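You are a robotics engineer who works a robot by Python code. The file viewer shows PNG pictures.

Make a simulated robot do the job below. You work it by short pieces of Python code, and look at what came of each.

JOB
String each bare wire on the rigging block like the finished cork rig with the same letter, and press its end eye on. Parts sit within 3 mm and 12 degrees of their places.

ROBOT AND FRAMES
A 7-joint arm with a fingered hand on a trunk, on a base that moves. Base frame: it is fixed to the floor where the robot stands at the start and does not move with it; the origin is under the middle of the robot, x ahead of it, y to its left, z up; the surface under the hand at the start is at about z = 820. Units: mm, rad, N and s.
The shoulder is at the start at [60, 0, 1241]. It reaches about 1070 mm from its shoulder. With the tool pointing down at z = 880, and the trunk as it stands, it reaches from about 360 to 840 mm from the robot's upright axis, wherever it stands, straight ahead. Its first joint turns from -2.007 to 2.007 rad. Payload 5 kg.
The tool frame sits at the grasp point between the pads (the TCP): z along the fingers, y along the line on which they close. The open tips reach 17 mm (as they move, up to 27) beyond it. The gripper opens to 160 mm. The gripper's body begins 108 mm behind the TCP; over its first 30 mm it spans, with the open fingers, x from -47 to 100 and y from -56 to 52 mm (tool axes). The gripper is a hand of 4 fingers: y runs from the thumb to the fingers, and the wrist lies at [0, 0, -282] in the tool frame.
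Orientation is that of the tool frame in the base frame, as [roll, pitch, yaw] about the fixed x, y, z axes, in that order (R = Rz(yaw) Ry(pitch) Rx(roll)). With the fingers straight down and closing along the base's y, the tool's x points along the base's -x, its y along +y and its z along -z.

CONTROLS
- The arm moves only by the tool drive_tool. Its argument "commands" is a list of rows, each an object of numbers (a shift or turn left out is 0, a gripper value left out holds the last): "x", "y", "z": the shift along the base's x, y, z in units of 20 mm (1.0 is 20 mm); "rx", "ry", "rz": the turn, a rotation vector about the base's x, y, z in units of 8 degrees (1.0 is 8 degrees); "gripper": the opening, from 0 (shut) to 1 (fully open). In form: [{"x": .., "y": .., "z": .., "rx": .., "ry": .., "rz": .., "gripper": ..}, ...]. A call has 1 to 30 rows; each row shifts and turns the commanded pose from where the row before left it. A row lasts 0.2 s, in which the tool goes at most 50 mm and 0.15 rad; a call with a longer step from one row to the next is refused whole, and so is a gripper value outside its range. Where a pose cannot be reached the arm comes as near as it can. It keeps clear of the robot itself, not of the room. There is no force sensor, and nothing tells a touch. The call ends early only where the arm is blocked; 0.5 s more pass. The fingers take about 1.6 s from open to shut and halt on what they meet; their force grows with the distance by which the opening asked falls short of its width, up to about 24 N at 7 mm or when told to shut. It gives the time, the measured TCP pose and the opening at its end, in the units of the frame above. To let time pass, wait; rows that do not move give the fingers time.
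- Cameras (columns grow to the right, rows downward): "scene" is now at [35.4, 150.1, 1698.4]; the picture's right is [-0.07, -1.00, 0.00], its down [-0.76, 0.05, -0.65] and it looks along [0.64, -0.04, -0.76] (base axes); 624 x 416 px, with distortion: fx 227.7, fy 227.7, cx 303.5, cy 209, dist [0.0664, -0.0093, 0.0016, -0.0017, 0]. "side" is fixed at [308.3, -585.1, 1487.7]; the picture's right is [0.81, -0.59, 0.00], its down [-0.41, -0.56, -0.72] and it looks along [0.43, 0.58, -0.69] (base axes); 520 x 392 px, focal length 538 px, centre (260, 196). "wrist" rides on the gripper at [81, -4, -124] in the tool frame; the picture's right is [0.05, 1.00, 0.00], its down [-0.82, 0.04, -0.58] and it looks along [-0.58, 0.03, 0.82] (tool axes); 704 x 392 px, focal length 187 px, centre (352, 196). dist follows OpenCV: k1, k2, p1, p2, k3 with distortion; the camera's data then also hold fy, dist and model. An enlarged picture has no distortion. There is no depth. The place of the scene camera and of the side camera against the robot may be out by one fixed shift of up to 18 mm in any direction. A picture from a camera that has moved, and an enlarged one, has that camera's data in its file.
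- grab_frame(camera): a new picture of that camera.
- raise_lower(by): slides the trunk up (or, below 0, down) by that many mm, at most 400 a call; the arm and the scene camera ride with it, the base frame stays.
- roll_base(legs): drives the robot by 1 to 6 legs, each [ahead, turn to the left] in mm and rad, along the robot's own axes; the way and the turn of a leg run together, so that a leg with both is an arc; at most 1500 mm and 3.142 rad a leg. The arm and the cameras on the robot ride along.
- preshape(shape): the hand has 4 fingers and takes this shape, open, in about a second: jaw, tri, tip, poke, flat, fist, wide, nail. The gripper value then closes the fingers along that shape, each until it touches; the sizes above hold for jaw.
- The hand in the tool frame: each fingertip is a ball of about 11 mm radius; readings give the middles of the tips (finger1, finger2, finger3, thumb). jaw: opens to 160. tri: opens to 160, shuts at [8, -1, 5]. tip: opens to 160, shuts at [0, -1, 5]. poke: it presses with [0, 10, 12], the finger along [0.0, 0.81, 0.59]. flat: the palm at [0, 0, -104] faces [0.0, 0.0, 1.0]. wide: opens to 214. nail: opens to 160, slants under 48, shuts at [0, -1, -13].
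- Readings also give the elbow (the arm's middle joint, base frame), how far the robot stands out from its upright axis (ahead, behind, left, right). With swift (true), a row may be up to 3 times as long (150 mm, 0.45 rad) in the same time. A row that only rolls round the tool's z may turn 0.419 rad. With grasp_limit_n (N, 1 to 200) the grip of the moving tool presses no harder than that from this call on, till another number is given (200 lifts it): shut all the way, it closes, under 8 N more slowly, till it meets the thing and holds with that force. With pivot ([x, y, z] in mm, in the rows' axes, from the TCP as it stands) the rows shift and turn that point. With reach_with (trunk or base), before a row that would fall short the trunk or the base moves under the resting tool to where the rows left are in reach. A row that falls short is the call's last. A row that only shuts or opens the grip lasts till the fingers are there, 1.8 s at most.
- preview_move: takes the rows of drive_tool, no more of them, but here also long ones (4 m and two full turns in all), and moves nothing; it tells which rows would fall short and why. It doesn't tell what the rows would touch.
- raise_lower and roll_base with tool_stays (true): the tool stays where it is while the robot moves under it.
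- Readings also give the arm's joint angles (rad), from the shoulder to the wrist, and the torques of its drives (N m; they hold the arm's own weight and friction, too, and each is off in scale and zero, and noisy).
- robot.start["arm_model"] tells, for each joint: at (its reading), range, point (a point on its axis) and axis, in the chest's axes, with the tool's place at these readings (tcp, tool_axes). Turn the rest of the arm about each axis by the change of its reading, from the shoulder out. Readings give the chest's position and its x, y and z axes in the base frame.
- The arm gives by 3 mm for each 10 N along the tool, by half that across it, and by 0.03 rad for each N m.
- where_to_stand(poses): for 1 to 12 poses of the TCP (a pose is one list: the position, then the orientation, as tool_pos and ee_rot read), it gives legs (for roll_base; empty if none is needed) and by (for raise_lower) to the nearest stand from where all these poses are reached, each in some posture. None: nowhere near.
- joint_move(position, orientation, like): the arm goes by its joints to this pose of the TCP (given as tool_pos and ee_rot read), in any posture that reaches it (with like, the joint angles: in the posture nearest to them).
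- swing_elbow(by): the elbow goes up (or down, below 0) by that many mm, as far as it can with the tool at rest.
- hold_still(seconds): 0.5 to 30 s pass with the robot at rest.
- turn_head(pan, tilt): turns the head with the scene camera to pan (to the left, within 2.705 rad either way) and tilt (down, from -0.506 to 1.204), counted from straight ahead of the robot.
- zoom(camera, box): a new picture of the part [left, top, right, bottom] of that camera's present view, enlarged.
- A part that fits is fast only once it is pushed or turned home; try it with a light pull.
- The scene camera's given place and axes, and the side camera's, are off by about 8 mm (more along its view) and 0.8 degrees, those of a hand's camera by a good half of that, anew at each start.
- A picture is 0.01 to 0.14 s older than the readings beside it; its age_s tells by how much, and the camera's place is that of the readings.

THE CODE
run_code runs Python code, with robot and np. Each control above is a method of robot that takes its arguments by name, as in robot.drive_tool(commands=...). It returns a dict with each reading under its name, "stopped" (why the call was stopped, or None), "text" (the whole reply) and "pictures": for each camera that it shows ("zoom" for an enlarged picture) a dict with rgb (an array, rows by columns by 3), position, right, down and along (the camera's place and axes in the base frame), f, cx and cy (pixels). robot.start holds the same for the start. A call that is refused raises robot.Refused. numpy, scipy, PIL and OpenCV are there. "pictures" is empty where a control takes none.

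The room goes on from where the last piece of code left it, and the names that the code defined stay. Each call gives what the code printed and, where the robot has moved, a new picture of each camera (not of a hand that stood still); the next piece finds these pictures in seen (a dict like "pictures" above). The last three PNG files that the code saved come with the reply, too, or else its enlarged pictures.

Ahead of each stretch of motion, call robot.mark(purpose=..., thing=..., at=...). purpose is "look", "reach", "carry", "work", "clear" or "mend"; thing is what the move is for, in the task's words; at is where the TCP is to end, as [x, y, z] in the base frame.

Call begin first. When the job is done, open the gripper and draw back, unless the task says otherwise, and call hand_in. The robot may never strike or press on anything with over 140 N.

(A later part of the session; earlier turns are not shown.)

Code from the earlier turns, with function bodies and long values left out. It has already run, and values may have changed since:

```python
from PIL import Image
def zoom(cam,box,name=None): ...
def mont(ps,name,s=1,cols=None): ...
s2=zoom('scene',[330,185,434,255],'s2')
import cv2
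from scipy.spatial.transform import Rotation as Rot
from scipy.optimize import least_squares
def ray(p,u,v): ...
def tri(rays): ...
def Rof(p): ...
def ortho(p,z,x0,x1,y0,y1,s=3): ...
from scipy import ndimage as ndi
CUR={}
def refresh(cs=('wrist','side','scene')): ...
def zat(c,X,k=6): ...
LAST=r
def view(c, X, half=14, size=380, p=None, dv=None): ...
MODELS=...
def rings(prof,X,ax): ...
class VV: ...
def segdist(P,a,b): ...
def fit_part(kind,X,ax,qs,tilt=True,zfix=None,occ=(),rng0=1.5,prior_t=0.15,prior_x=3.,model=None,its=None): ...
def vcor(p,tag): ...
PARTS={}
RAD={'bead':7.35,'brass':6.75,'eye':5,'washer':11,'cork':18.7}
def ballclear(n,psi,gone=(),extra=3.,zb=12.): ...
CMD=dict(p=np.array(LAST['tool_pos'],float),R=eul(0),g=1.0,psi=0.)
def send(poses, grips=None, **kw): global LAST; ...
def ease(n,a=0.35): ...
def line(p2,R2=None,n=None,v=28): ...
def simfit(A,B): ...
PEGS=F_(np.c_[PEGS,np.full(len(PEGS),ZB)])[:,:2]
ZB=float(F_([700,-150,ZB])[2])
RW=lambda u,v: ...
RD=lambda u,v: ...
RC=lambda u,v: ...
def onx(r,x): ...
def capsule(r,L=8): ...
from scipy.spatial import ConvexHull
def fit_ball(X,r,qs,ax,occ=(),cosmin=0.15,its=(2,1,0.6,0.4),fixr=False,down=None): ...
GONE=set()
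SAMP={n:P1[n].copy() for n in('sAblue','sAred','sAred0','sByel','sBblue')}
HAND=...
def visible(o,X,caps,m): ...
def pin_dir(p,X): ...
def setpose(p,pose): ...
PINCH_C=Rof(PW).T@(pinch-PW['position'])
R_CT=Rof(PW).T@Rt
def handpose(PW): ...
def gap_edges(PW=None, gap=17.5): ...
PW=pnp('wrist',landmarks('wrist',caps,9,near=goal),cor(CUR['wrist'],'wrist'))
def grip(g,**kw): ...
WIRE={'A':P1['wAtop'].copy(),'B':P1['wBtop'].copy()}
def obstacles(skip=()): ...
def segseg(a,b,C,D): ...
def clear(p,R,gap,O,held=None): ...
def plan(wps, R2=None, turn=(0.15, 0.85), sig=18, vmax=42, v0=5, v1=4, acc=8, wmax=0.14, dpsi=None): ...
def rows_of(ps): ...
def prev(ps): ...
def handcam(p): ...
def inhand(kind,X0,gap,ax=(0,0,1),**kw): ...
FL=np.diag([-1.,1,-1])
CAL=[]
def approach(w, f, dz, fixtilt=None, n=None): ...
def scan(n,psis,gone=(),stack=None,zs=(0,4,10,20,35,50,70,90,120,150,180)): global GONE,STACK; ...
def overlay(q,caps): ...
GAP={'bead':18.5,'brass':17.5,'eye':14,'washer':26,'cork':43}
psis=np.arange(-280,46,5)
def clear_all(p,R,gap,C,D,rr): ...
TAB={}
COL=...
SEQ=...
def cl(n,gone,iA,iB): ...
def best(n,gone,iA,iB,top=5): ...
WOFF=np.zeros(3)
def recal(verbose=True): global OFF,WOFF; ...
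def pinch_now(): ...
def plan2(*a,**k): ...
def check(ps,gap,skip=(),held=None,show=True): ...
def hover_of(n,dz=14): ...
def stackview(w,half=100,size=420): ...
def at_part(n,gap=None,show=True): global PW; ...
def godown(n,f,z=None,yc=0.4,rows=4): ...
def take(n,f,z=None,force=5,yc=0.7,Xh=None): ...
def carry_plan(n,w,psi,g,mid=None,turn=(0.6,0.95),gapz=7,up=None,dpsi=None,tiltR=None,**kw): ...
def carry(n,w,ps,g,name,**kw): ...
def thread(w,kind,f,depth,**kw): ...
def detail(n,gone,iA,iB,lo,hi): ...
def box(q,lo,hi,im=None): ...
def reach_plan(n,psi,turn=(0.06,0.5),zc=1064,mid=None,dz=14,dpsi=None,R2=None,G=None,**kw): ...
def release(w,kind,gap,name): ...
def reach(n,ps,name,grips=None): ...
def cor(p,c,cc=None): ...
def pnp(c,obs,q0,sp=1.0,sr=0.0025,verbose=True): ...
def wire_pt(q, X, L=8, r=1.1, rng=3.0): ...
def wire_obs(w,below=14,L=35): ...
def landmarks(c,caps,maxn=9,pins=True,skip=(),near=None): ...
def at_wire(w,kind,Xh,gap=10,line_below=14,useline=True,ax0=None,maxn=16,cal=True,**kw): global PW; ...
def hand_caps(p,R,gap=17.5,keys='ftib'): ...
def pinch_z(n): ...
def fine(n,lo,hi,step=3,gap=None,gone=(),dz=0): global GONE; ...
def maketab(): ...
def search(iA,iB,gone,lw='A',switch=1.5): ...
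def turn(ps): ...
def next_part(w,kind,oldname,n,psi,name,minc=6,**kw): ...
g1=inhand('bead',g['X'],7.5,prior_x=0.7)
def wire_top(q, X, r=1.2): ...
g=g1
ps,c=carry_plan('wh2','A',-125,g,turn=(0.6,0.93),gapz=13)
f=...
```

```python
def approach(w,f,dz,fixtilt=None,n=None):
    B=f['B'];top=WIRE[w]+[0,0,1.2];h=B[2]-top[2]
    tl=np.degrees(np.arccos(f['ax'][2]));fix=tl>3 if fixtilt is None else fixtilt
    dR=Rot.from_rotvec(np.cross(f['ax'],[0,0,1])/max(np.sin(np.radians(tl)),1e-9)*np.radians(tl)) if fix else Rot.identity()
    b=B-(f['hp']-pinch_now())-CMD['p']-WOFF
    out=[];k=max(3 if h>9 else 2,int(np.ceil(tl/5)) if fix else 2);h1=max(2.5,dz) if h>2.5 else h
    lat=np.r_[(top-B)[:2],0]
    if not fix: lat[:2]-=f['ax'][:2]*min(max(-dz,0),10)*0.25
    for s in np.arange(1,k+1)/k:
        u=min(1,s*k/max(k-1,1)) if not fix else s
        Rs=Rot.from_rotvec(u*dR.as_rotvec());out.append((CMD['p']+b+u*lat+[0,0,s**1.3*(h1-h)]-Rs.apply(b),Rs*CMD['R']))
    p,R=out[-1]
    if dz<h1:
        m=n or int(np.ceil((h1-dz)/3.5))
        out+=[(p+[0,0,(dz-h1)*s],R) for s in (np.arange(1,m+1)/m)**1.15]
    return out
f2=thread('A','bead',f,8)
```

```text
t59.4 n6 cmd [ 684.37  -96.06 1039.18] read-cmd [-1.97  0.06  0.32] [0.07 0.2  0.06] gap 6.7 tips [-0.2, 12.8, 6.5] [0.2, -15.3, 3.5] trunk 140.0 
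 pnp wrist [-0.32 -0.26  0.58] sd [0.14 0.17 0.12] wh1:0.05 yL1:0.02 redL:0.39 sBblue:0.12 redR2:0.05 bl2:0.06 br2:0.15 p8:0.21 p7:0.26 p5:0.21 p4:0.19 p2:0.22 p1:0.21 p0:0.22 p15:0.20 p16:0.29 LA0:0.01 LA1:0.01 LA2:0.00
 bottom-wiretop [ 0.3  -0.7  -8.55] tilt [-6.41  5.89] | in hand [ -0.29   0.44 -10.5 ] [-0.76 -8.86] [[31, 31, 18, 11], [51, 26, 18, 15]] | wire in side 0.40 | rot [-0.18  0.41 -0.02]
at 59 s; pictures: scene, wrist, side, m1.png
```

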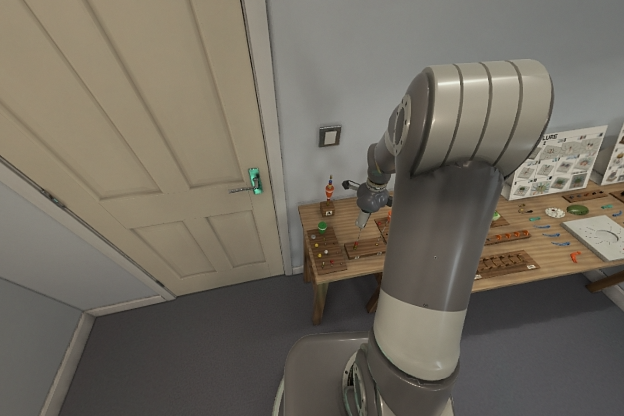

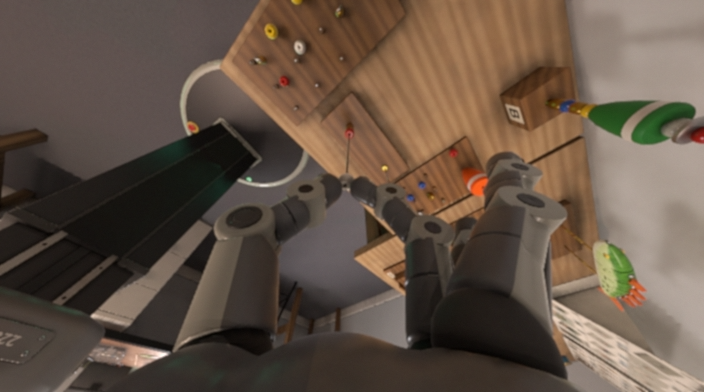

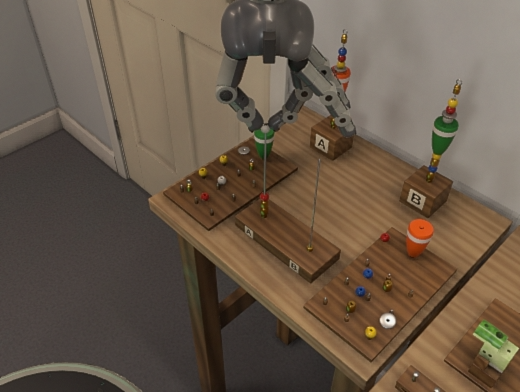

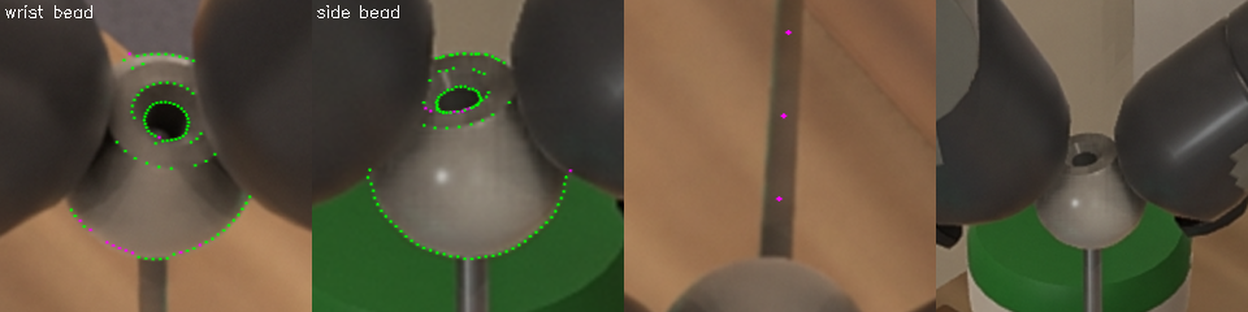

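```python
release('A','bead',24,'white bead');refresh(['wrist','side']);sv_=stackview('A',size=392)
zs=[-50,-45,-38,-30,-20,-10,-2,4,10];rs=np.array([5.5,8,11,13.8,16.3,18,18.7,18.7,16.3])
def cm(rs): return dict(sil=list(zip(rs,zs)),circ=[(3.7,10),(rs[-1],10),(1.65,7.9)],H=60)
qs={n:[cor(zat('side',PARTS[n]['X']-[0,0,20],4.5),'side')] for n in('green','orange')}
for it in range(4):
    D=[]
    for n in qs:
        ff=fit_part('cork',PARTS[n]['X'],[0,0,1],qs[n],model=cm(rs),zfix=ZB+58,prior_t=0.01,its=(2.0,1.2) if it<2 else (0.8,0.5));D.append(ff)
    def res(r_):
        out=[]
        for ff in D:
            v,ci,E,N,w=ff['data'][0];U=v.to(rings(list(zip(r_,zs)),ff['X'],ff['ax']).reshape(-1,3));out.append(((E*N).sum(1)-(U@N.T).max(0))*w)
        return np.r_[np.concatenate(out),(r_-rs)*0.05]
    rs=least_squares(res,rs,loss='soft_l1',f_scale=0.15).x;print(rs,[ (ff['X'],ff['stat']) for ff in D])
ims=[]
for ff in D:
    v=VV(ff['vs'][0].q,ff['X']-[0,0,20]);U=v.to(rings(list(zip(rs,zs)),ff['X'],ff['ax']).reshape(-1,3));ims.append(v.render(40,392,U[ConvexHull(U).vertices]))
mont(ims+[sv_],'m1.png',1.2)
```

```text
t60.9 n1 cmd [ 684.37  -96.06 1039.18] read-cmd [-2.17  0.36  0.42] [0.07 0.2  0.06] gap 23.8 tips [0.5, 21.7, 6.7] [0.2, -25.3, 3.7] trunk 140.0 
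[ 6.77  8.   11.   14.27 16.07 17.64 18.22 18.32 16.7 ] [(array([782.15,  31.06, 885.1 ]), [[34, 16, 11, 15]]), (array([ 830.04, -295.9 ,  885.1 ]), [[15, 31, 1, 31]])]
[ 7.92  8.   11.   14.38 16.03 17.5  18.16 18.3  16.94] [(array([781.91,  30.85, 885.1 ]), [[53, 19, 20, 15]]), (array([ 829.87, -296.  ,  885.1 ]), [[42, 31, 13, 31]])]
[ 7.96  8.   11.   14.44 16.02 17.51 18.23 18.39 16.97] [(array([781.83,  30.73, 885.1 ]), [[75, 23, 25, 14]]), (array([ 829.8 , -296.02,  885.1 ]), [[67, 32, 27, 32]])]
[ 7.91  8.   11.   14.51 16.02 17.55 18.16 18.33 16.99] [(array([781.8 ,  30.72, 885.1 ]), [[74, 23, 26, 15]]), (array([ 829.8 , -296.01,  885.1 ]), [[67, 32, 29, 32]])]
at 61 s; pictures: scene, wrist, side, m1.png
```

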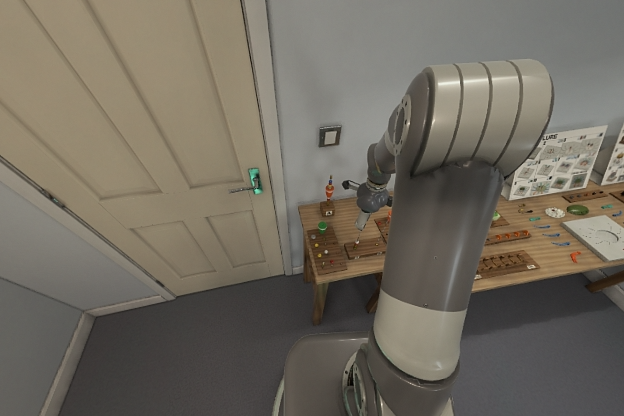

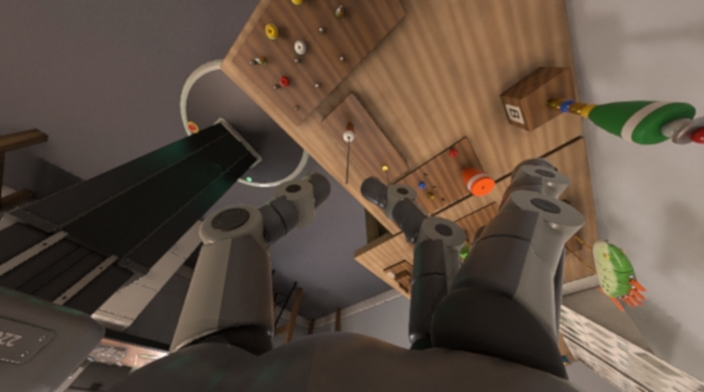

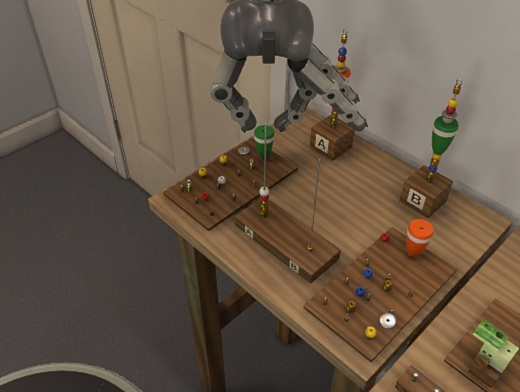

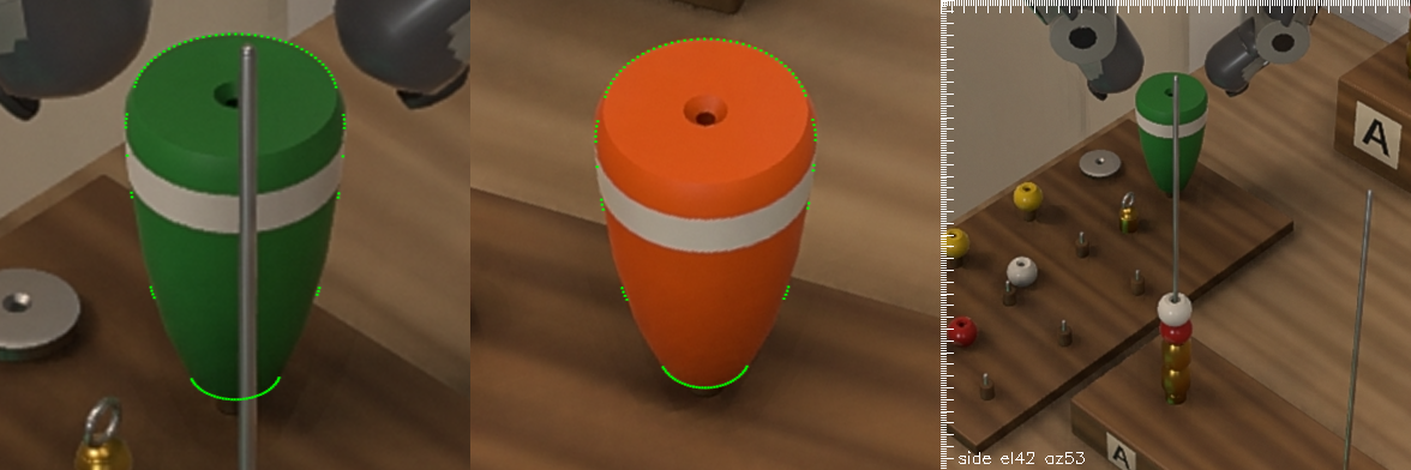

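```python
def corkprof(X,zlo=-51,col='orange'):
    q=cor(zat('side',X-[0,0,20],4.5),'side');v=VV(q,X-[0,0,20]);g=np.arange(-45,45,0.1);UV=np.stack(np.meshgrid(g,g),-1);I=v.samp(UV)
    m=(I[...,0]>2.25*I[...,1])&(I[...,1]>1.7*I[...,2]) if col=='orange' else (I[...,1]>1.5*I[...,0])
    m=ndi.binary_opening(m,iterations=4);lb,n=ndi.label(m);keep=[i+1 for i in range(n) if (lb==i+1).sum()>15000];Pp=UV[np.isin(lb,keep)];Pp=Pp[ConvexHull(Pp).vertices]
    an=np.radians(np.arange(0,360,2));N=np.stack([np.cos(an),np.sin(an)],1);h=(Pp@N.T).max(0);h=(h+h[(90-np.arange(180))%180])/2
    out=[]
    for z in(-50,-47,-44,-40,-35,-30,-25,-20,-15,-10,-5,0,3,6,8,10):
        U=v.to(rings([(10,z)],X,[0,0,1])[0]);c=v.to(X+[0,0,z]);s=((U-c)@N.T).max(0)/10;out.append((round(float(((h-c@N.T)/s).min()),2),z))
    return out,v.render(45,392,Pp)
a,i1=corkprof(np.r_[SAMP['sAblue'][:2],981.5]);b,i2=corkprof(np.r_[829.8,-296.0,885.1]);c_,i3=corkprof(np.r_[SAMP['sByel'][:2],981.6],col='green')
for x in(a,b,c_):print(x)
mont([i1,i2,i3],'m1.png')
```

```text
[(-69.64, -50), (-65.32, -47), (-60.96, -44), (-55.1, -40), (-47.7, -35), (-40.19, -30), (-32.59, -25), (-24.89, -20), (-17.09, -15), (-9.17, -10), (-1.15, -5), (5.45, 0), (7.91, 3), (8.13, 6), (7.16, 8), (5.66, 10)]
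[(7.75, -50), (8.94, -47), (10.07, -44), (11.49, -40), (12.84, -35), (13.99, -30), (15.02, -25), (15.85, -20), (16.45, -15), (16.92, -10), (17.34, -5), (17.75, 0), (17.98, 3), (18.0, 6), (17.48, 8), (16.36, 10)]
[(6.69, -50), (8.24, -47), (9.37, -44), (10.76, -40), (12.06, -35), (13.3, -30), (14.4, -25), (15.21, -20), (15.87, -15), (16.53, -10), (17.05, -5), (17.55, 0), (17.78, 3), (17.8, 6), (16.28, 8), (13.32, 10)]
at 61 s; pictures: m1.png
```

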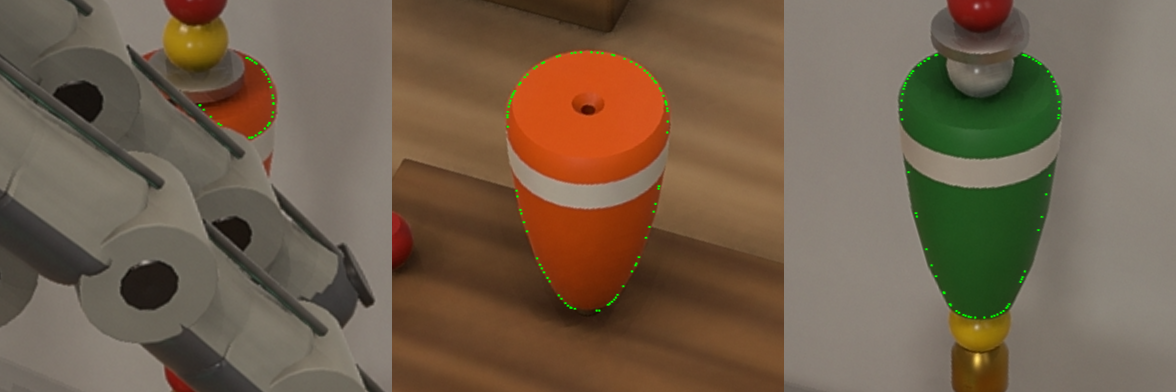

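```python
MODELS['cork']=dict(sil=[(7.1,-50),(9.9,-44),(12.7,-35),(15.0,-25),(16.6,-15),(17.8,-5),(18.25,1),(18.35,6),(16.9,10)],circ=[(3.7,10),(16.9,10),(1.65,7.9)],H=60)
RAD['cork']=18.4;GAP['cork']=42
refresh()
qa=cor(zoom('wrist',[440,130,660,330]),'wrist');qb=cor(zoom('scene',[395,150,500,250]),'scene')
s0=dict(robot.start['pictures']['wrist']);s0['position']=s0['position']+[0,-3,0]
Image.fromarray(ortho(s0,835,560,1050,-750,-300,2)).save('m1.png');mont([qa,qb],'m2.png',1.2)
```

```text
at 61 s; pictures: m1.png, m2.png
```

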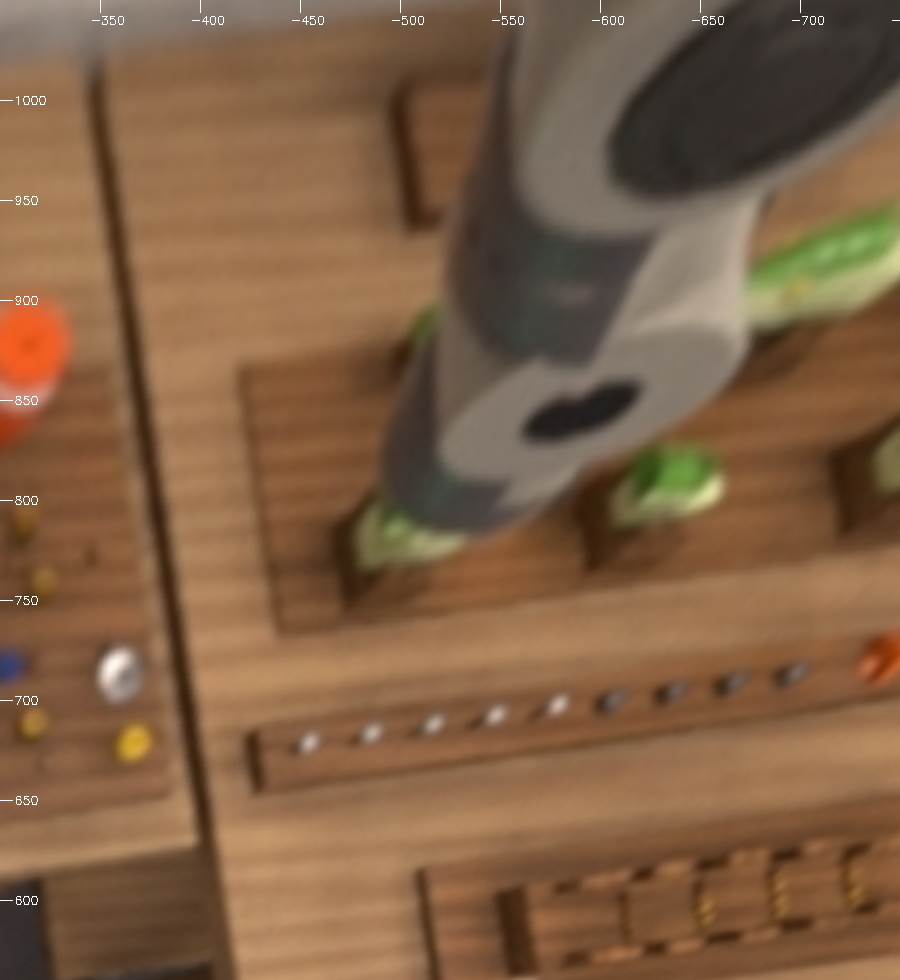

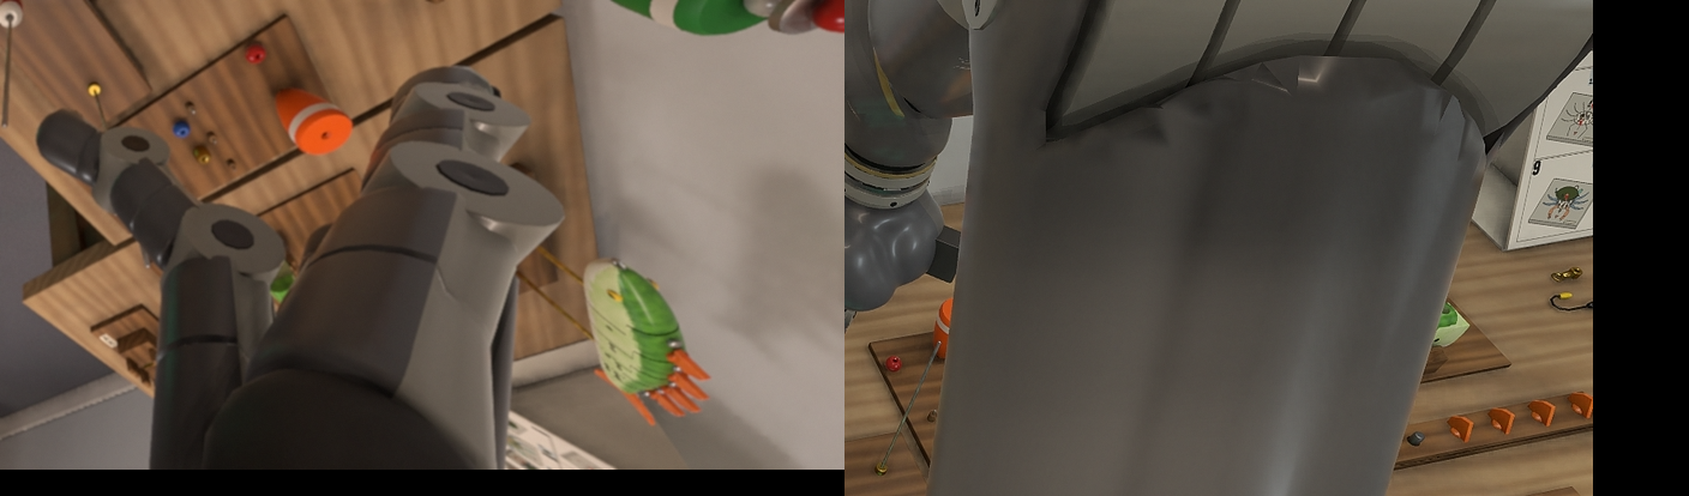

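```python
qa=cor(zoom('side',[390,285,520,392]),'side');qb=vcor({**s2,'cam':'scene'},'t0')
mont([qa,qb],'m1.png',1.5)
```

```text
at 61 s; pictures: m1.png
```

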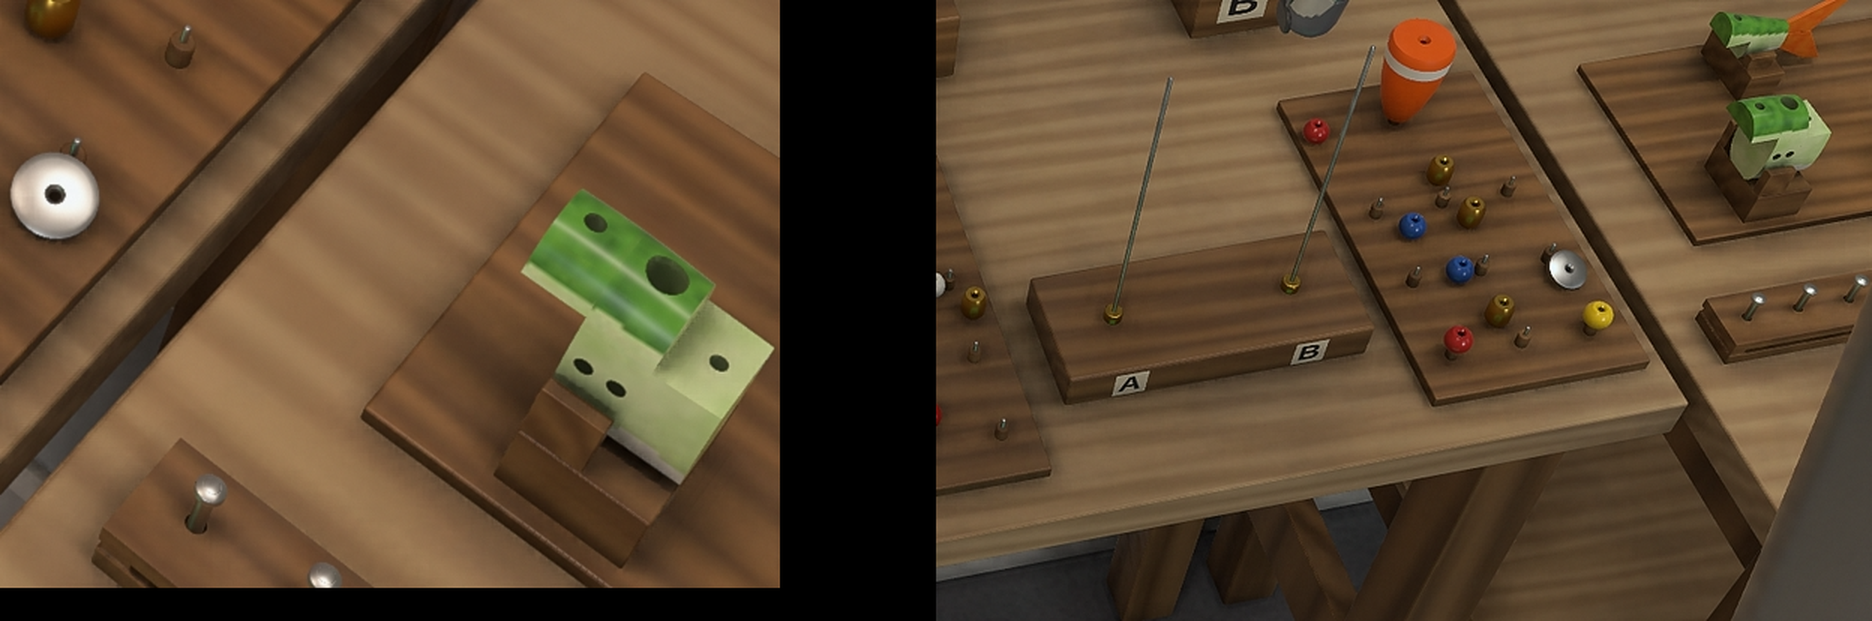

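```python
A=lambda u,v:ray(qa,u/1.5,v/1.5);Bq=lambda u,v:ray(qb,u/1.5-624,v/1.5)
for n,rs_ in dict(hole1=[A(596,222),Bq(1760,106)],hole2=[A(667,275),Bq(1789,103)],corner=[A(521,270),Bq(1748,139)],pin1=[A(210,490),Bq(1758,301)],pin2=[A(324,577),Bq(1809,291)],holder=[A(518,432),Bq(1757,204)]).items():
    print(n,*tri(rs_))
_obst=obstacles
NB=[('lure1',np.array([768,-466,845.]),np.array([768,-515,845.]),30),('lure1',np.array([768,-462,872.]),np.array([768,-515,872.]),16),
    ('lure2',np.array([850,-480,845.]),np.array([850,-560,845.]),32),('lure3',np.array([965,-480,935.]),np.array([990,-700,935.]),45)]
for i in range(4): NB.append(('lpin',np.array([673+4.4*i,-447-29.7*i,830.]),np.array([673+4.4*i,-447-29.7*i,851.]),4.5))
NB+=[('strip',np.array([662+a,-428,826.]),np.array([680+a,-550,826.]),9) for a in(0,12)]
def obstacles(skip=()): return _obst(skip)+NB
PARTS['orange']['X']=np.array([829.8,-296.0,885.1]);PARTS['green']['X']=np.array([781.9,30.8,885.1])
for n in('orange','green'): PARTS[n]['ax']=np.array([0,0,1.])
recal()
ps,c=reach_plan('orange',-135,turn=(0.1,0.5),mid=[np.r_[PARTS['orange']['X'][:2]+[-25,25],1062],np.r_[PARTS['orange']['X'][:2],990]],sig=22);prev(ps)
```

```text
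hole1 [ 763.   -459.54  901.25] [0.1, 0.1]
hole2 [ 765.62 -477.3   899.7 ] [0.1, 0.1]
corner [ 750.66 -453.89  886.99] [1.0, 1.0]
pin1 [ 669.11 -440.72  852.11] [0.6, 0.6]
pin2 [ 673.79 -470.2   852.37] [0.5, 0.5]
holder [ 742.56 -472.25  844.21] [1.4, 1.4]
 OFF [ 0.39 -0.42  4.9 ] WOFF [ 0.19 -3.99  0.31] rms [0.38 0.32 0.42]
14 rows; clearance 22t 23t 23t 23t 38t 37t 43t 66t 78b 48b 33b 16f 7f/orange 4f/orange
every row is in reach
at 61 s; pictures: scene, wrist, side
```

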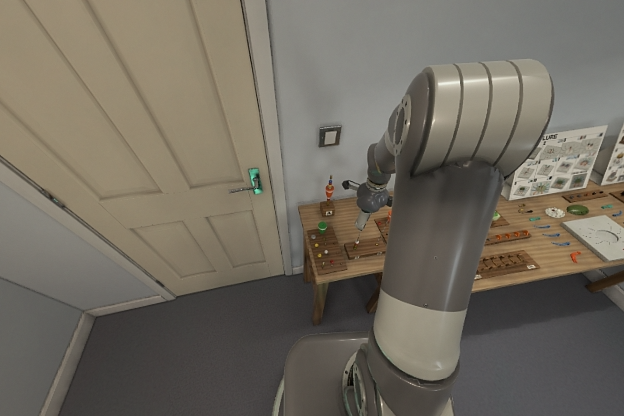

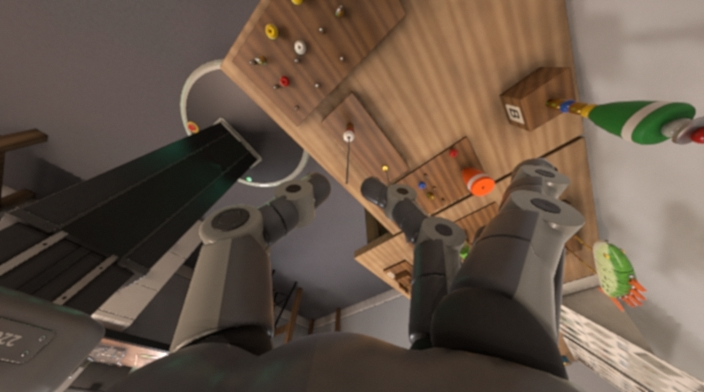

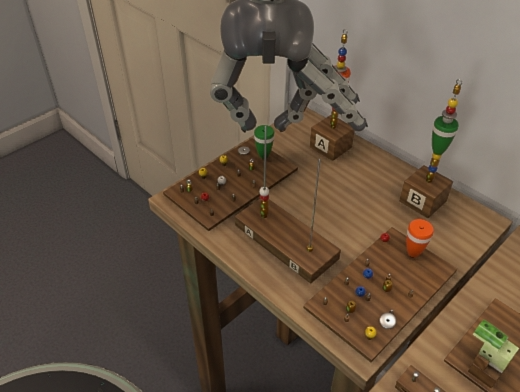

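```python
NB=[('lure1',np.array([765,-478,840.]),np.array([770,-515,840.]),28),('lure1',np.array([763,-466,865.]),np.array([770,-515,865.]),19),('lure1',np.array([763,-462,888.]),np.array([770,-505,888.]),15),
    ('lure2',np.array([845,-480,850.]),np.array([850,-560,850.]),34),('lure3',np.array([965,-480,935.]),np.array([990,-700,935.]),45)]
for i in range(4): NB.append(('lpin',np.array([669.1+4.5*i,-440.7-29.6*i,830.]),np.array([669.1+4.5*i,-440.7-29.6*i,850.]),4.2))
NB+=[('strip',np.array([660+a,-428,828.]),np.array([678+a,-550,828.]),9) for a in(0,14)]
ps,c=reach_plan('orange',-135,turn=(0.1,0.5),mid=[np.r_[PARTS['orange']['X'][:2]+[-25,25],1062],np.r_[PARTS['orange']['X'][:2],990]],sig=22,dz=20)
f=reach('orange',ps,'orange cork for wire A',[None,None]+[42/160]*(len(ps)-2))
mont(f['ims']+[cv2.resize(f['pw']['rgb'],(431,240))],'m1.png',1.4)
```

```text
14 rows; clearance 22t 23t 24t 23t 37t 37t 42t 64t 81b 52b 35b 21f 10f/orange 6f/orange
t64.2 n14 cmd [ 829.63 -292.59  910.69] read-cmd [-0.53  0.29 -0.09] [-0.1  -0.02  0.26] gap 42.0 tips [-0.2, 31.9, 5.7] [0.2, -33.2, 4.2] trunk 140.0 
 seen-map [0.19 0.12 0.  ] [[36, 29, 30, 32]]
 pnp wrist [ 0.22 -0.57  0.19] sd [0.14 0.15 0.35] redR2:0.01 p17:0.24 p15:0.32 yR:0.02 orange:0.06
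 part in hand [ -0.39  -0.59 -21.19] edges [-22.13  21.7 ] | pinch above board 79.19 pinch-model [ 0.22 -0.57  0.19] [-0.33  0.2   0.19]
at 64 s; pictures: scene, wrist, side, m1.png
```

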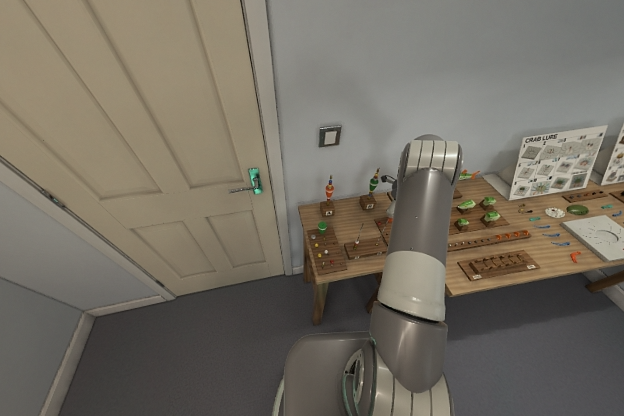

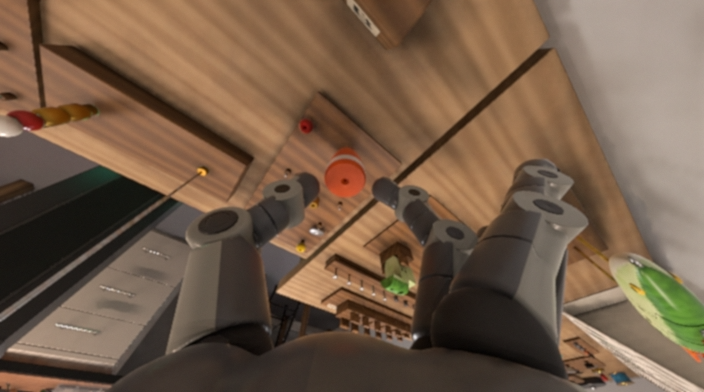

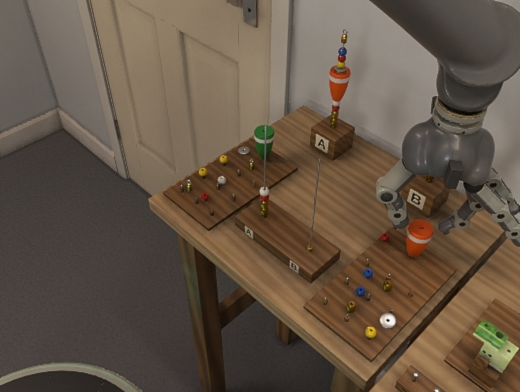

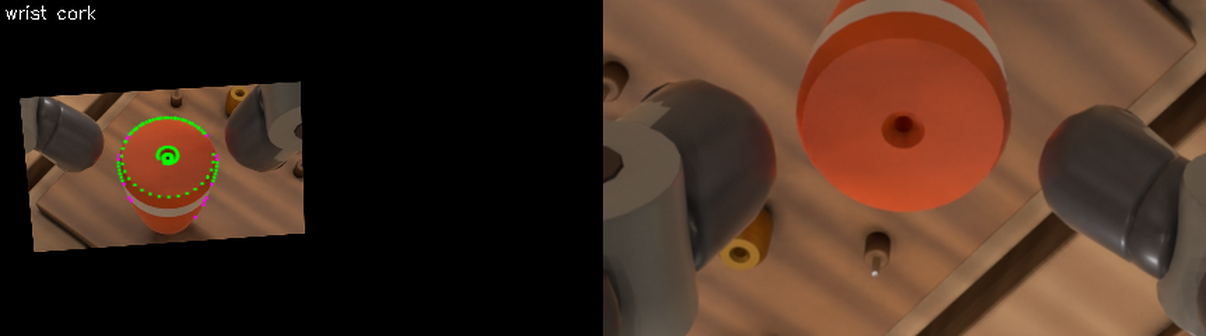

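```python
def inhand(kind,X0,gap,ax=(0,0,1),**kw):
    q0=cor(CUR['wrist'],'wrist');Xc=np.asarray(X0,float)-([0,0,15] if kind=='cork' else 0);p=zat('wrist',q0['position']+Rof(q0)@(PINCH_C+R_CT@FL@Xc),6 if kind!='cork' else 4.2)
    f=fit_part(kind,X0,ax,[handcam(p)],occ=hand_caps(np.zeros(3),FL,gap,'ft'),**kw)
    print(' in hand',f['X'],np.degrees(f['ax'][:2]),f['stat']);f['p']=p;return f
g=take('orange',f,z=885,force=7,yc=0)
if LAST['finger_gap']>28 and np.linalg.norm(g['X'][:2])<2.5:
    S=pinch_now()
    ps,c=carry_plan('orange','A',-128,g,turn=(0.5,0.9),gapz=12,v0=3,acc=6,mid=[np.r_[S[:2],1000],np.r_[S[:2]+[-30,35],1108]],sig=22)
    if min(c[2:-1])[0]>7: f=carry('orange','A',ps,g,'orange cork',line_below=6)
else: mont(g['ims'],'m1.png',1.4)
```

```text
t65.2 n4 cmd [ 829.41 -292.02  889.4 ] read-cmd [-0.01 -0.28  0.3 ] [-0.1  -0.02  0.26] gap 42.0 tips [-0.2, 31.9, 5.7] [0.2, -33.2, 4.2] trunk 140.0 
t66.5 n1 cmd [ 829.41 -292.02  889.4 ] read-cmd [-0.21 -0.18  0.4 ] [-0.1  -0.02  0.26] gap 33.0 tips [0.1, 25.7, 5.3] [0.6, -27.9, 5.0] trunk 140.0 
 in hand [-0.84  0.51  1.36] [ 0.96 -0.05] [[55, 20, 22, 29]]
17 rows; clearance 30b 30b 30b 30b 33b 46b 71b 93t 90i 72h 50h 45h 47h 33h 20h 10h/wireA 6h/wireA
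t70.3 n17 cmd [ 683.22  -97.18 1092.36] read-cmd [-0.92  0.38  0.84] [ 0.05  0.15 -0.15] gap 33.0 tips [0.1, 25.7, 5.3] [0.6, -27.9, 5.0] trunk 140.0 
 pnp wrist [-0.05  1.3   0.87] sd [0.12 0.12 0.11] sByel:0.07 sBred:0.09 wh1:0.09 yL1:0.04 redL:0.40 sBblue:0.05 redR2:0.09 bl2:0.07 br2:0.13 p8:0.21 p7:0.27 p5:0.20 p4:0.26 p2:0.17 p1:0.21 p0:0.21 LA0:0.01 LA1:0.03 LA2:0.01
 bottom-wiretop [-0.44 -0.16 12.29] tilt [-0.36  0.37] | in hand [-0.35  0.69  0.79] [ 0.26 -0.78] [[43, 23, 18, 32], [19, 4, 9, 5]] | wire in side 0.40 | rot [-0.1   0.41 -0.3 ]
at 70 s; pictures: scene, wrist, side, m1.png
```

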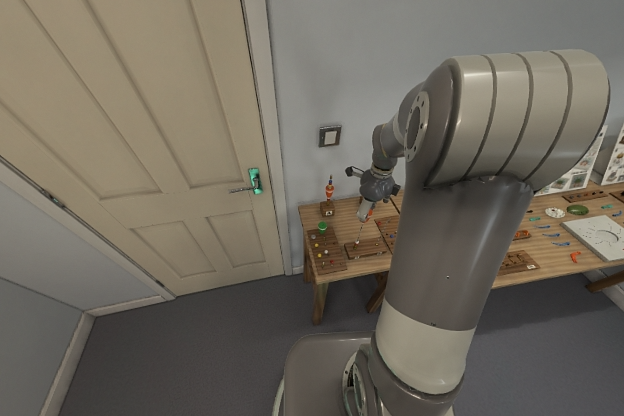

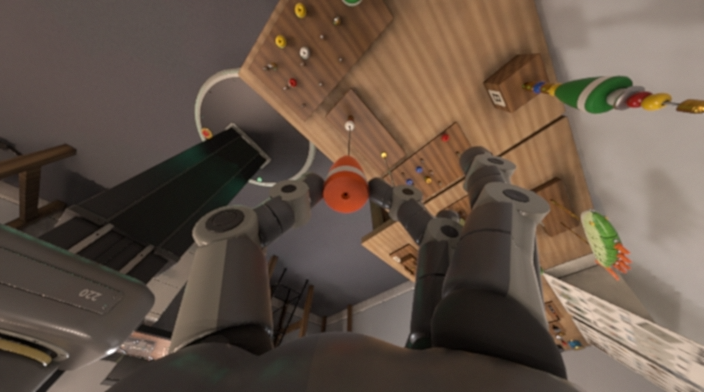

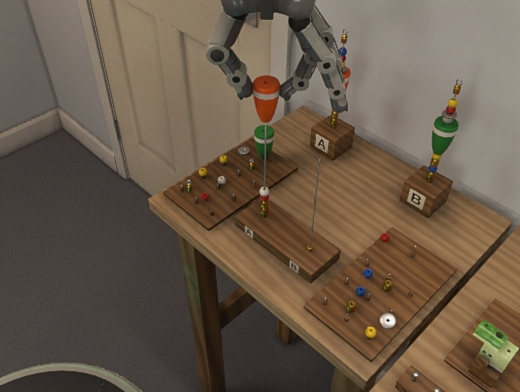

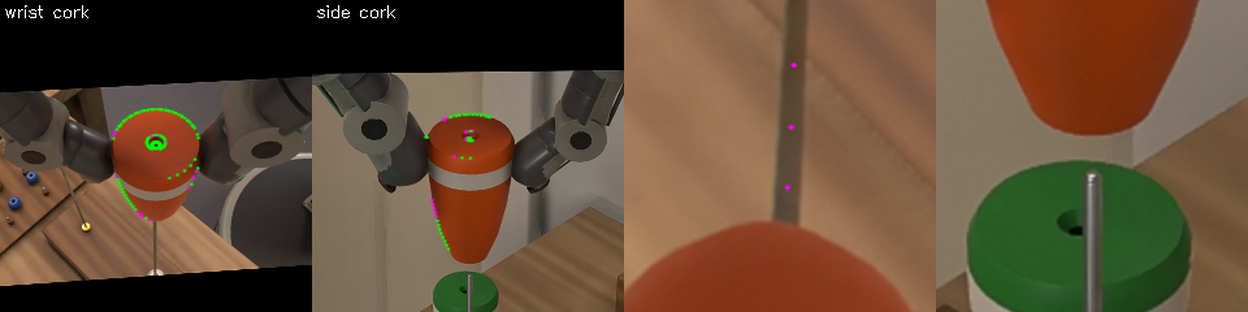

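```python
def showfit(f,kind,size=420,half=None,c=None):
    ims=[]
    for v0 in f['vs']:
        v=VV(v0.q,f['X']-f['ax']*(20 if kind=='cork' else 0));M=MODELS[kind];U=v.to(rings(M['sil'],f['X'],f['ax']).reshape(-1,3));P=U[ConvexHull(U).vertices]
        P=np.concatenate([np.linspace(P[i-1],P[i],int(np.linalg.norm(P[i]-P[i-1])/1.2)+2) for i in range(len(P))])[::2]
        ims.append(v.render(half or (42 if kind=='cork' else 16),size,P,np.concatenate([v.to(rings([c_],f['X'],f['ax'])[0][::4]) for c_ in M['circ']]) if M['circ'] else None))
    return ims
i0=showfit(f,'cork');CAL.pop()
f=at_wire('A','cork',f['Xh'],gap=33,ax0=f['axh'],line_below=6,its=(4,3,2,1.5,1.2,0.8))
mont(i0+showfit(f,'cork'),'m1.png')
```

```text
pnp wrist [-0.05  1.3   0.87] sd [0.12 0.12 0.11] sByel:0.07 sBred:0.10 wh1:0.09 yL1:0.03 redL:0.41 sBblue:0.06 redR2:0.10 bl2:0.06 br2:0.13 p8:0.21 p7:0.28 p5:0.20 p4:0.26 p2:0.18 p1:0.22 p0:0.20 LA0:0.01 LA1:0.03 LA2:0.00
 bottom-wiretop [-0.55 -1.02 12.17] tilt [-0.26  1.21] | in hand [-0.23  0.75  0.66] [-0.46 -1.22] [[46, 24, 16, 25], [22, 5, 6, 6]] | wire in side 0.37 | rot [-0.1   0.41 -0.31]
at 70 s; pictures: m1.png
```

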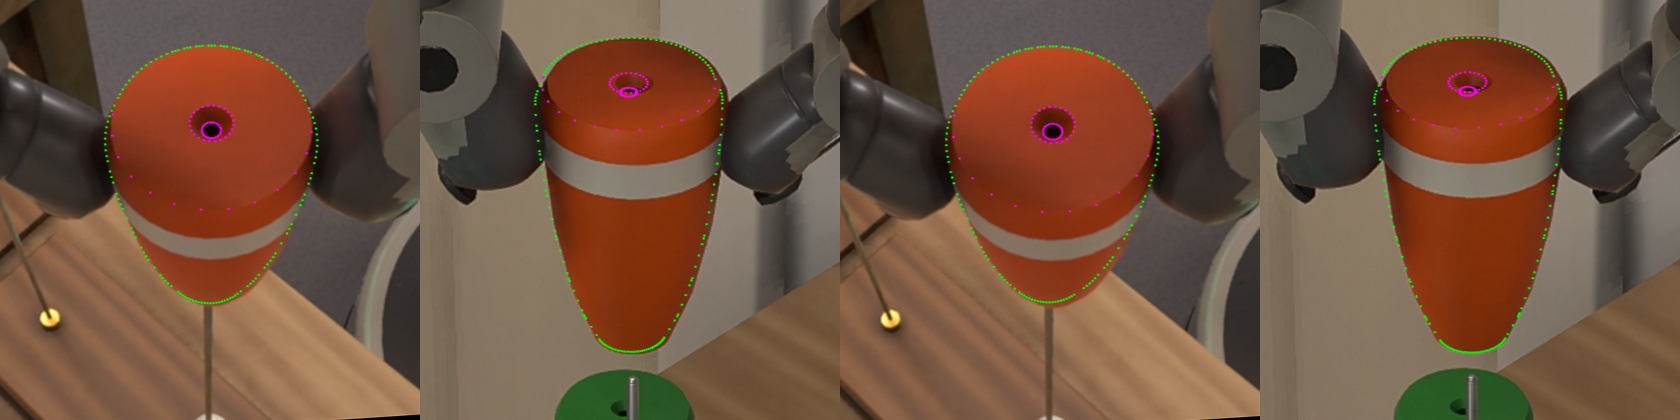

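```python
MODELS['cork']['sil'][0]=(7.0,-50.5)
f['B']=WIRE['A']+[-0.15,-0.4,1.2+12];f['ax']=np.array([0,0,1.])
ps=approach('A',f,-4);p_=ps[-1][0];ps+=[(p_-[0,0,d],CMD['R']) for d in(6,14,22,28,31)]
r=send(ps);refresh(['wrist','side'])
f2=at_wire('A','cork',f['Xh'],gap=33,ax0=f['axh'],line_below=55,its=(2,1.5,1.2,0.8))
mont(showfit(f2,'cork'),'m1.png')
```

```text
t72.8 n10 cmd [ 683.37  -96.78 1045.36] read-cmd [-1.97 -0.82  0.54] [ 0.32  0.23 -0.26] gap 32.6 tips [0.1, 25.7, 5.3] [0.6, -27.9, 5.0] trunk 140.0 
 pnp wrist [-0.16  0.19  0.43] sd [0.16 0.17 0.12] wh1:0.06 yL1:0.02 redL:0.34 sBblue:0.16 redR2:0.01 bl2:0.06 br2:0.14 p8:0.19 p7:0.27 p5:0.20 p4:0.22 p2:0.19 p1:0.18 p0:0.21 p15:0.15 p16:0.23 LA0:0.03 LA1:0.01 LA2:0.02
 bottom-wiretop [ -0.17  -0.35 -35.24] tilt [-0.27 -0.4 ] | in hand [-0.41  1.02  0.71] [ 0.71 -0.25] [[38, 26, 16, 29], [41, 28, 22, 20]] | wire in side 0.28 | rot [ 0.    0.36 -0.35]
at 73 s; pictures: scene, wrist, side, m1.png
```

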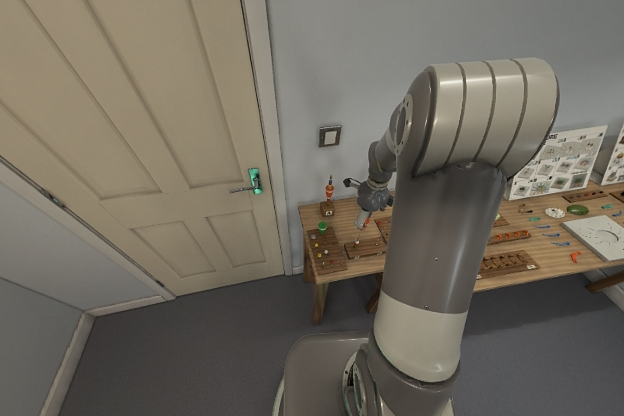

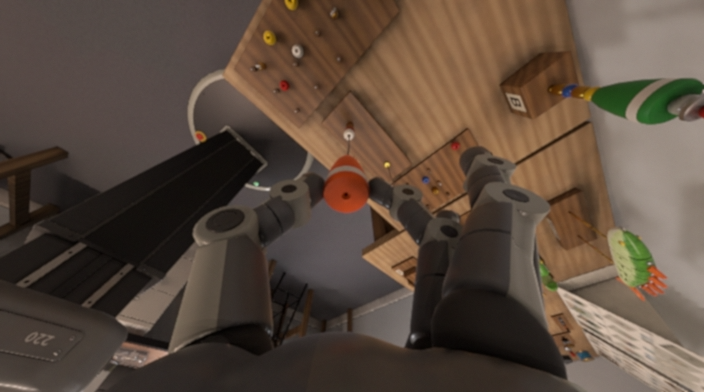

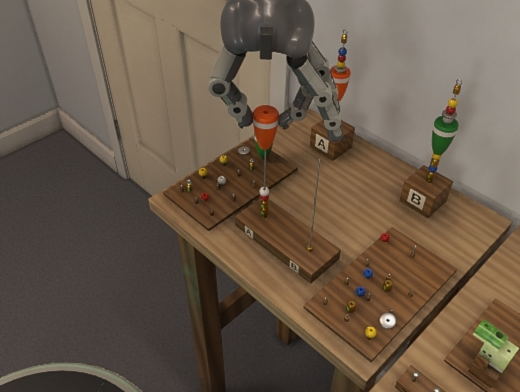

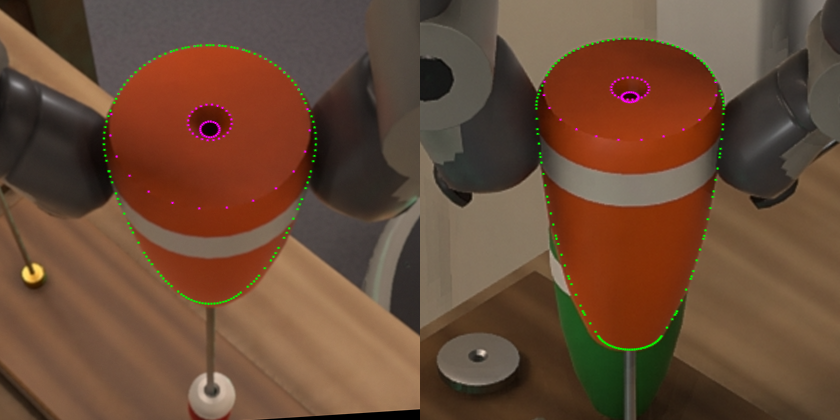

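```python
PEGS[18]=[781.9,30.8];PEGS[19]=[829.8,-296.0]
maketab()
def search(iA,iB,gone,lw='A',switch=1.0,shape=3.0):
    beam=[(0,iA,iB,frozenset(gone),lw,0,False,[])]
    while beam[0][1]+beam[0][2]<20:
        nb={}
        for c,a,b,g,lw,lg,lwash,pl in beam:
            for w,i in(('A',a),('B',b)):
                if i>=10: continue
                for n in TAB:
                    if n in g or COL[n]!=SEQ[w][i]: continue
                    k=cl(n,g,a,b);pen=np.maximum(0,4-k)**2*0.6+turn(psis)/90;ws=COL[n]=='washer'
                    for grp in(0,1):
                        m=(psis>-50) if grp else (psis<=-50);j=np.where(m)[0][pen[m].argmin()]
                        c2=c+pen[j]+switch*(w!=lw)+0.8*(grp!=lg)+shape*(ws and not lwash);key=(a+(w=='A'),b+(w=='B'),g|{n},w,grp,ws)
                        if key not in nb or nb[key][0]>c2: nb[key]=(c2,*key,pl+[(w,n,int(psis[j]),round(float(k[j]),1))])
        beam=sorted(nb.values(),key=lambda x:x[0])[:2500]
    return round(float(beam[0][0]),1),beam[0][-1]
print(search(5,0,GONE));print(search(5,0,GONE,shape=0));print(search(5,0,GONE,shape=20))
```

```text
(8.5, [('B', 'br1', -120, 5.3), ('B', 'bl1', -95, 3.4), ('B', 'br2', -120, 4.2), ('B', 'yR', -140, 5.0), ('B', 'green', -145, 16.1), ('B', 'wh1', -110, 3.2), ('B', 'washL', -145, 5.2), ('A', 'washR', -120, 5.9), ('A', 'yL1', -145, 5.1), ('A', 'redR2', -145, 15.3), ('A', 'bl2', -170, 4.7), ('A', 'eye1', -35, 4.7), ('B', 'redL', 25, 4.9), ('B', 'yL2', 25, 5.2), ('B', 'eye2', 25, 14.4)])
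(4.4, [('B', 'br1', -120, 5.3), ('B', 'bl1', -95, 3.4), ('B', 'br2', -120, 4.2), ('B', 'yL1', -175, 4.3), ('B', 'green', -145, 16.1), ('B', 'wh1', -125, 4.1), ('B', 'washL', -145, 5.2), ('B', 'redR2', -145, 15.3), ('B', 'yR', -140, 5.0), ('B', 'eye2', -145, 10.1), ('A', 'washR', -120, 5.9), ('A', 'yL2', -145, 10.3), ('A', 'redL', -210, 4.3), ('A', 'bl2', -170, 4.7), ('A', 'eye1', -210, 4.4)])
(25.5, [('B', 'br1', -120, 5.3), ('B', 'bl1', -95, 3.4), ('B', 'br2', -120, 4.2), ('B', 'yR', -140, 5.0), ('B', 'green', -145, 16.1), ('B', 'wh1', -110, 3.2), ('B', 'washL', -145, 5.2), ('A', 'washR', -120, 5.9), ('A', 'yL1', -145, 5.1), ('A', 'redR2', -145, 15.3), ('A', 'bl2', -170, 4.7), ('A', 'eye1', -35, 4.7), ('B', 'redL', 25, 4.9), ('B', 'yL2', 25, 5.2), ('B', 'eye2', 25, 14.4)])
at 73 s; pictures: none, as the robot has not moved
```

```python
recal()
n='br1';ps,c=reach_plan(n,-120,turn=(0.1,0.5),zc=1066)
release('A','cork',42,'orange cork');sv_=stackview('A',size=392)
f=reach(n,ps,'brass weight for wire B',[None]*3+[17.5/160]*(len(ps)-3))
Image.fromarray(np.hstack([f['pw']['rgb'],zat('side',PARTS[n]['X']+[0,0,15])['rgb'][:,60:460],sv_[:,100:292]])).save('m1.png')
```

```text
OFF [ 0.43 -0.46  4.9 ] WOFF [ 0.2  -3.93  0.4 ] rms [0.35 0.45 0.44]
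15 rows; clearance 14f 21t 28t 33f 26f 30f 50t 78t 90t 74b 45b 31b 27f 14f 8f/br1
t74.1 n1 cmd [ 683.37  -96.78 1045.36] read-cmd [-1.87 -0.82  0.84] [ 0.33  0.15 -0.15] gap 41.3 tips [-0.3, 30.9, 7.7] [-0.3, -32.8, 4.1] trunk 140.0 
t77.5 n15 cmd [ 682.65 -307.62  860.21] read-cmd [-0.55 -0.98  1.19] [-0.    0.11 -0.01] gap 16.5 tips [-0.1, 19.3, 6.0] [-0.2, -22.1, 4.3] trunk 140.0 
 seen-map [-0.13 -0.25  0.  ] [[37, 17, 32, 32]]
 pnp wrist [ 0.12 -0.03 -0.67] sd [0.08 0.12 0.23] bl1:0.14 yR:0.04 p13:0.36 p9:0.16 bl2:0.04 p12:0.13 br2:0.07 p16:0.12 p15:0.12 br1:0.19
 part in hand [ -0.09  -0.08 -20.11] edges [-7.89  9.04] | pinch above board 27.93 pinch-model [ 0.12 -0.03 -0.67] [-0.28  0.27 -0.13]
at 78 s; pictures: scene, wrist, side, m1.png
```

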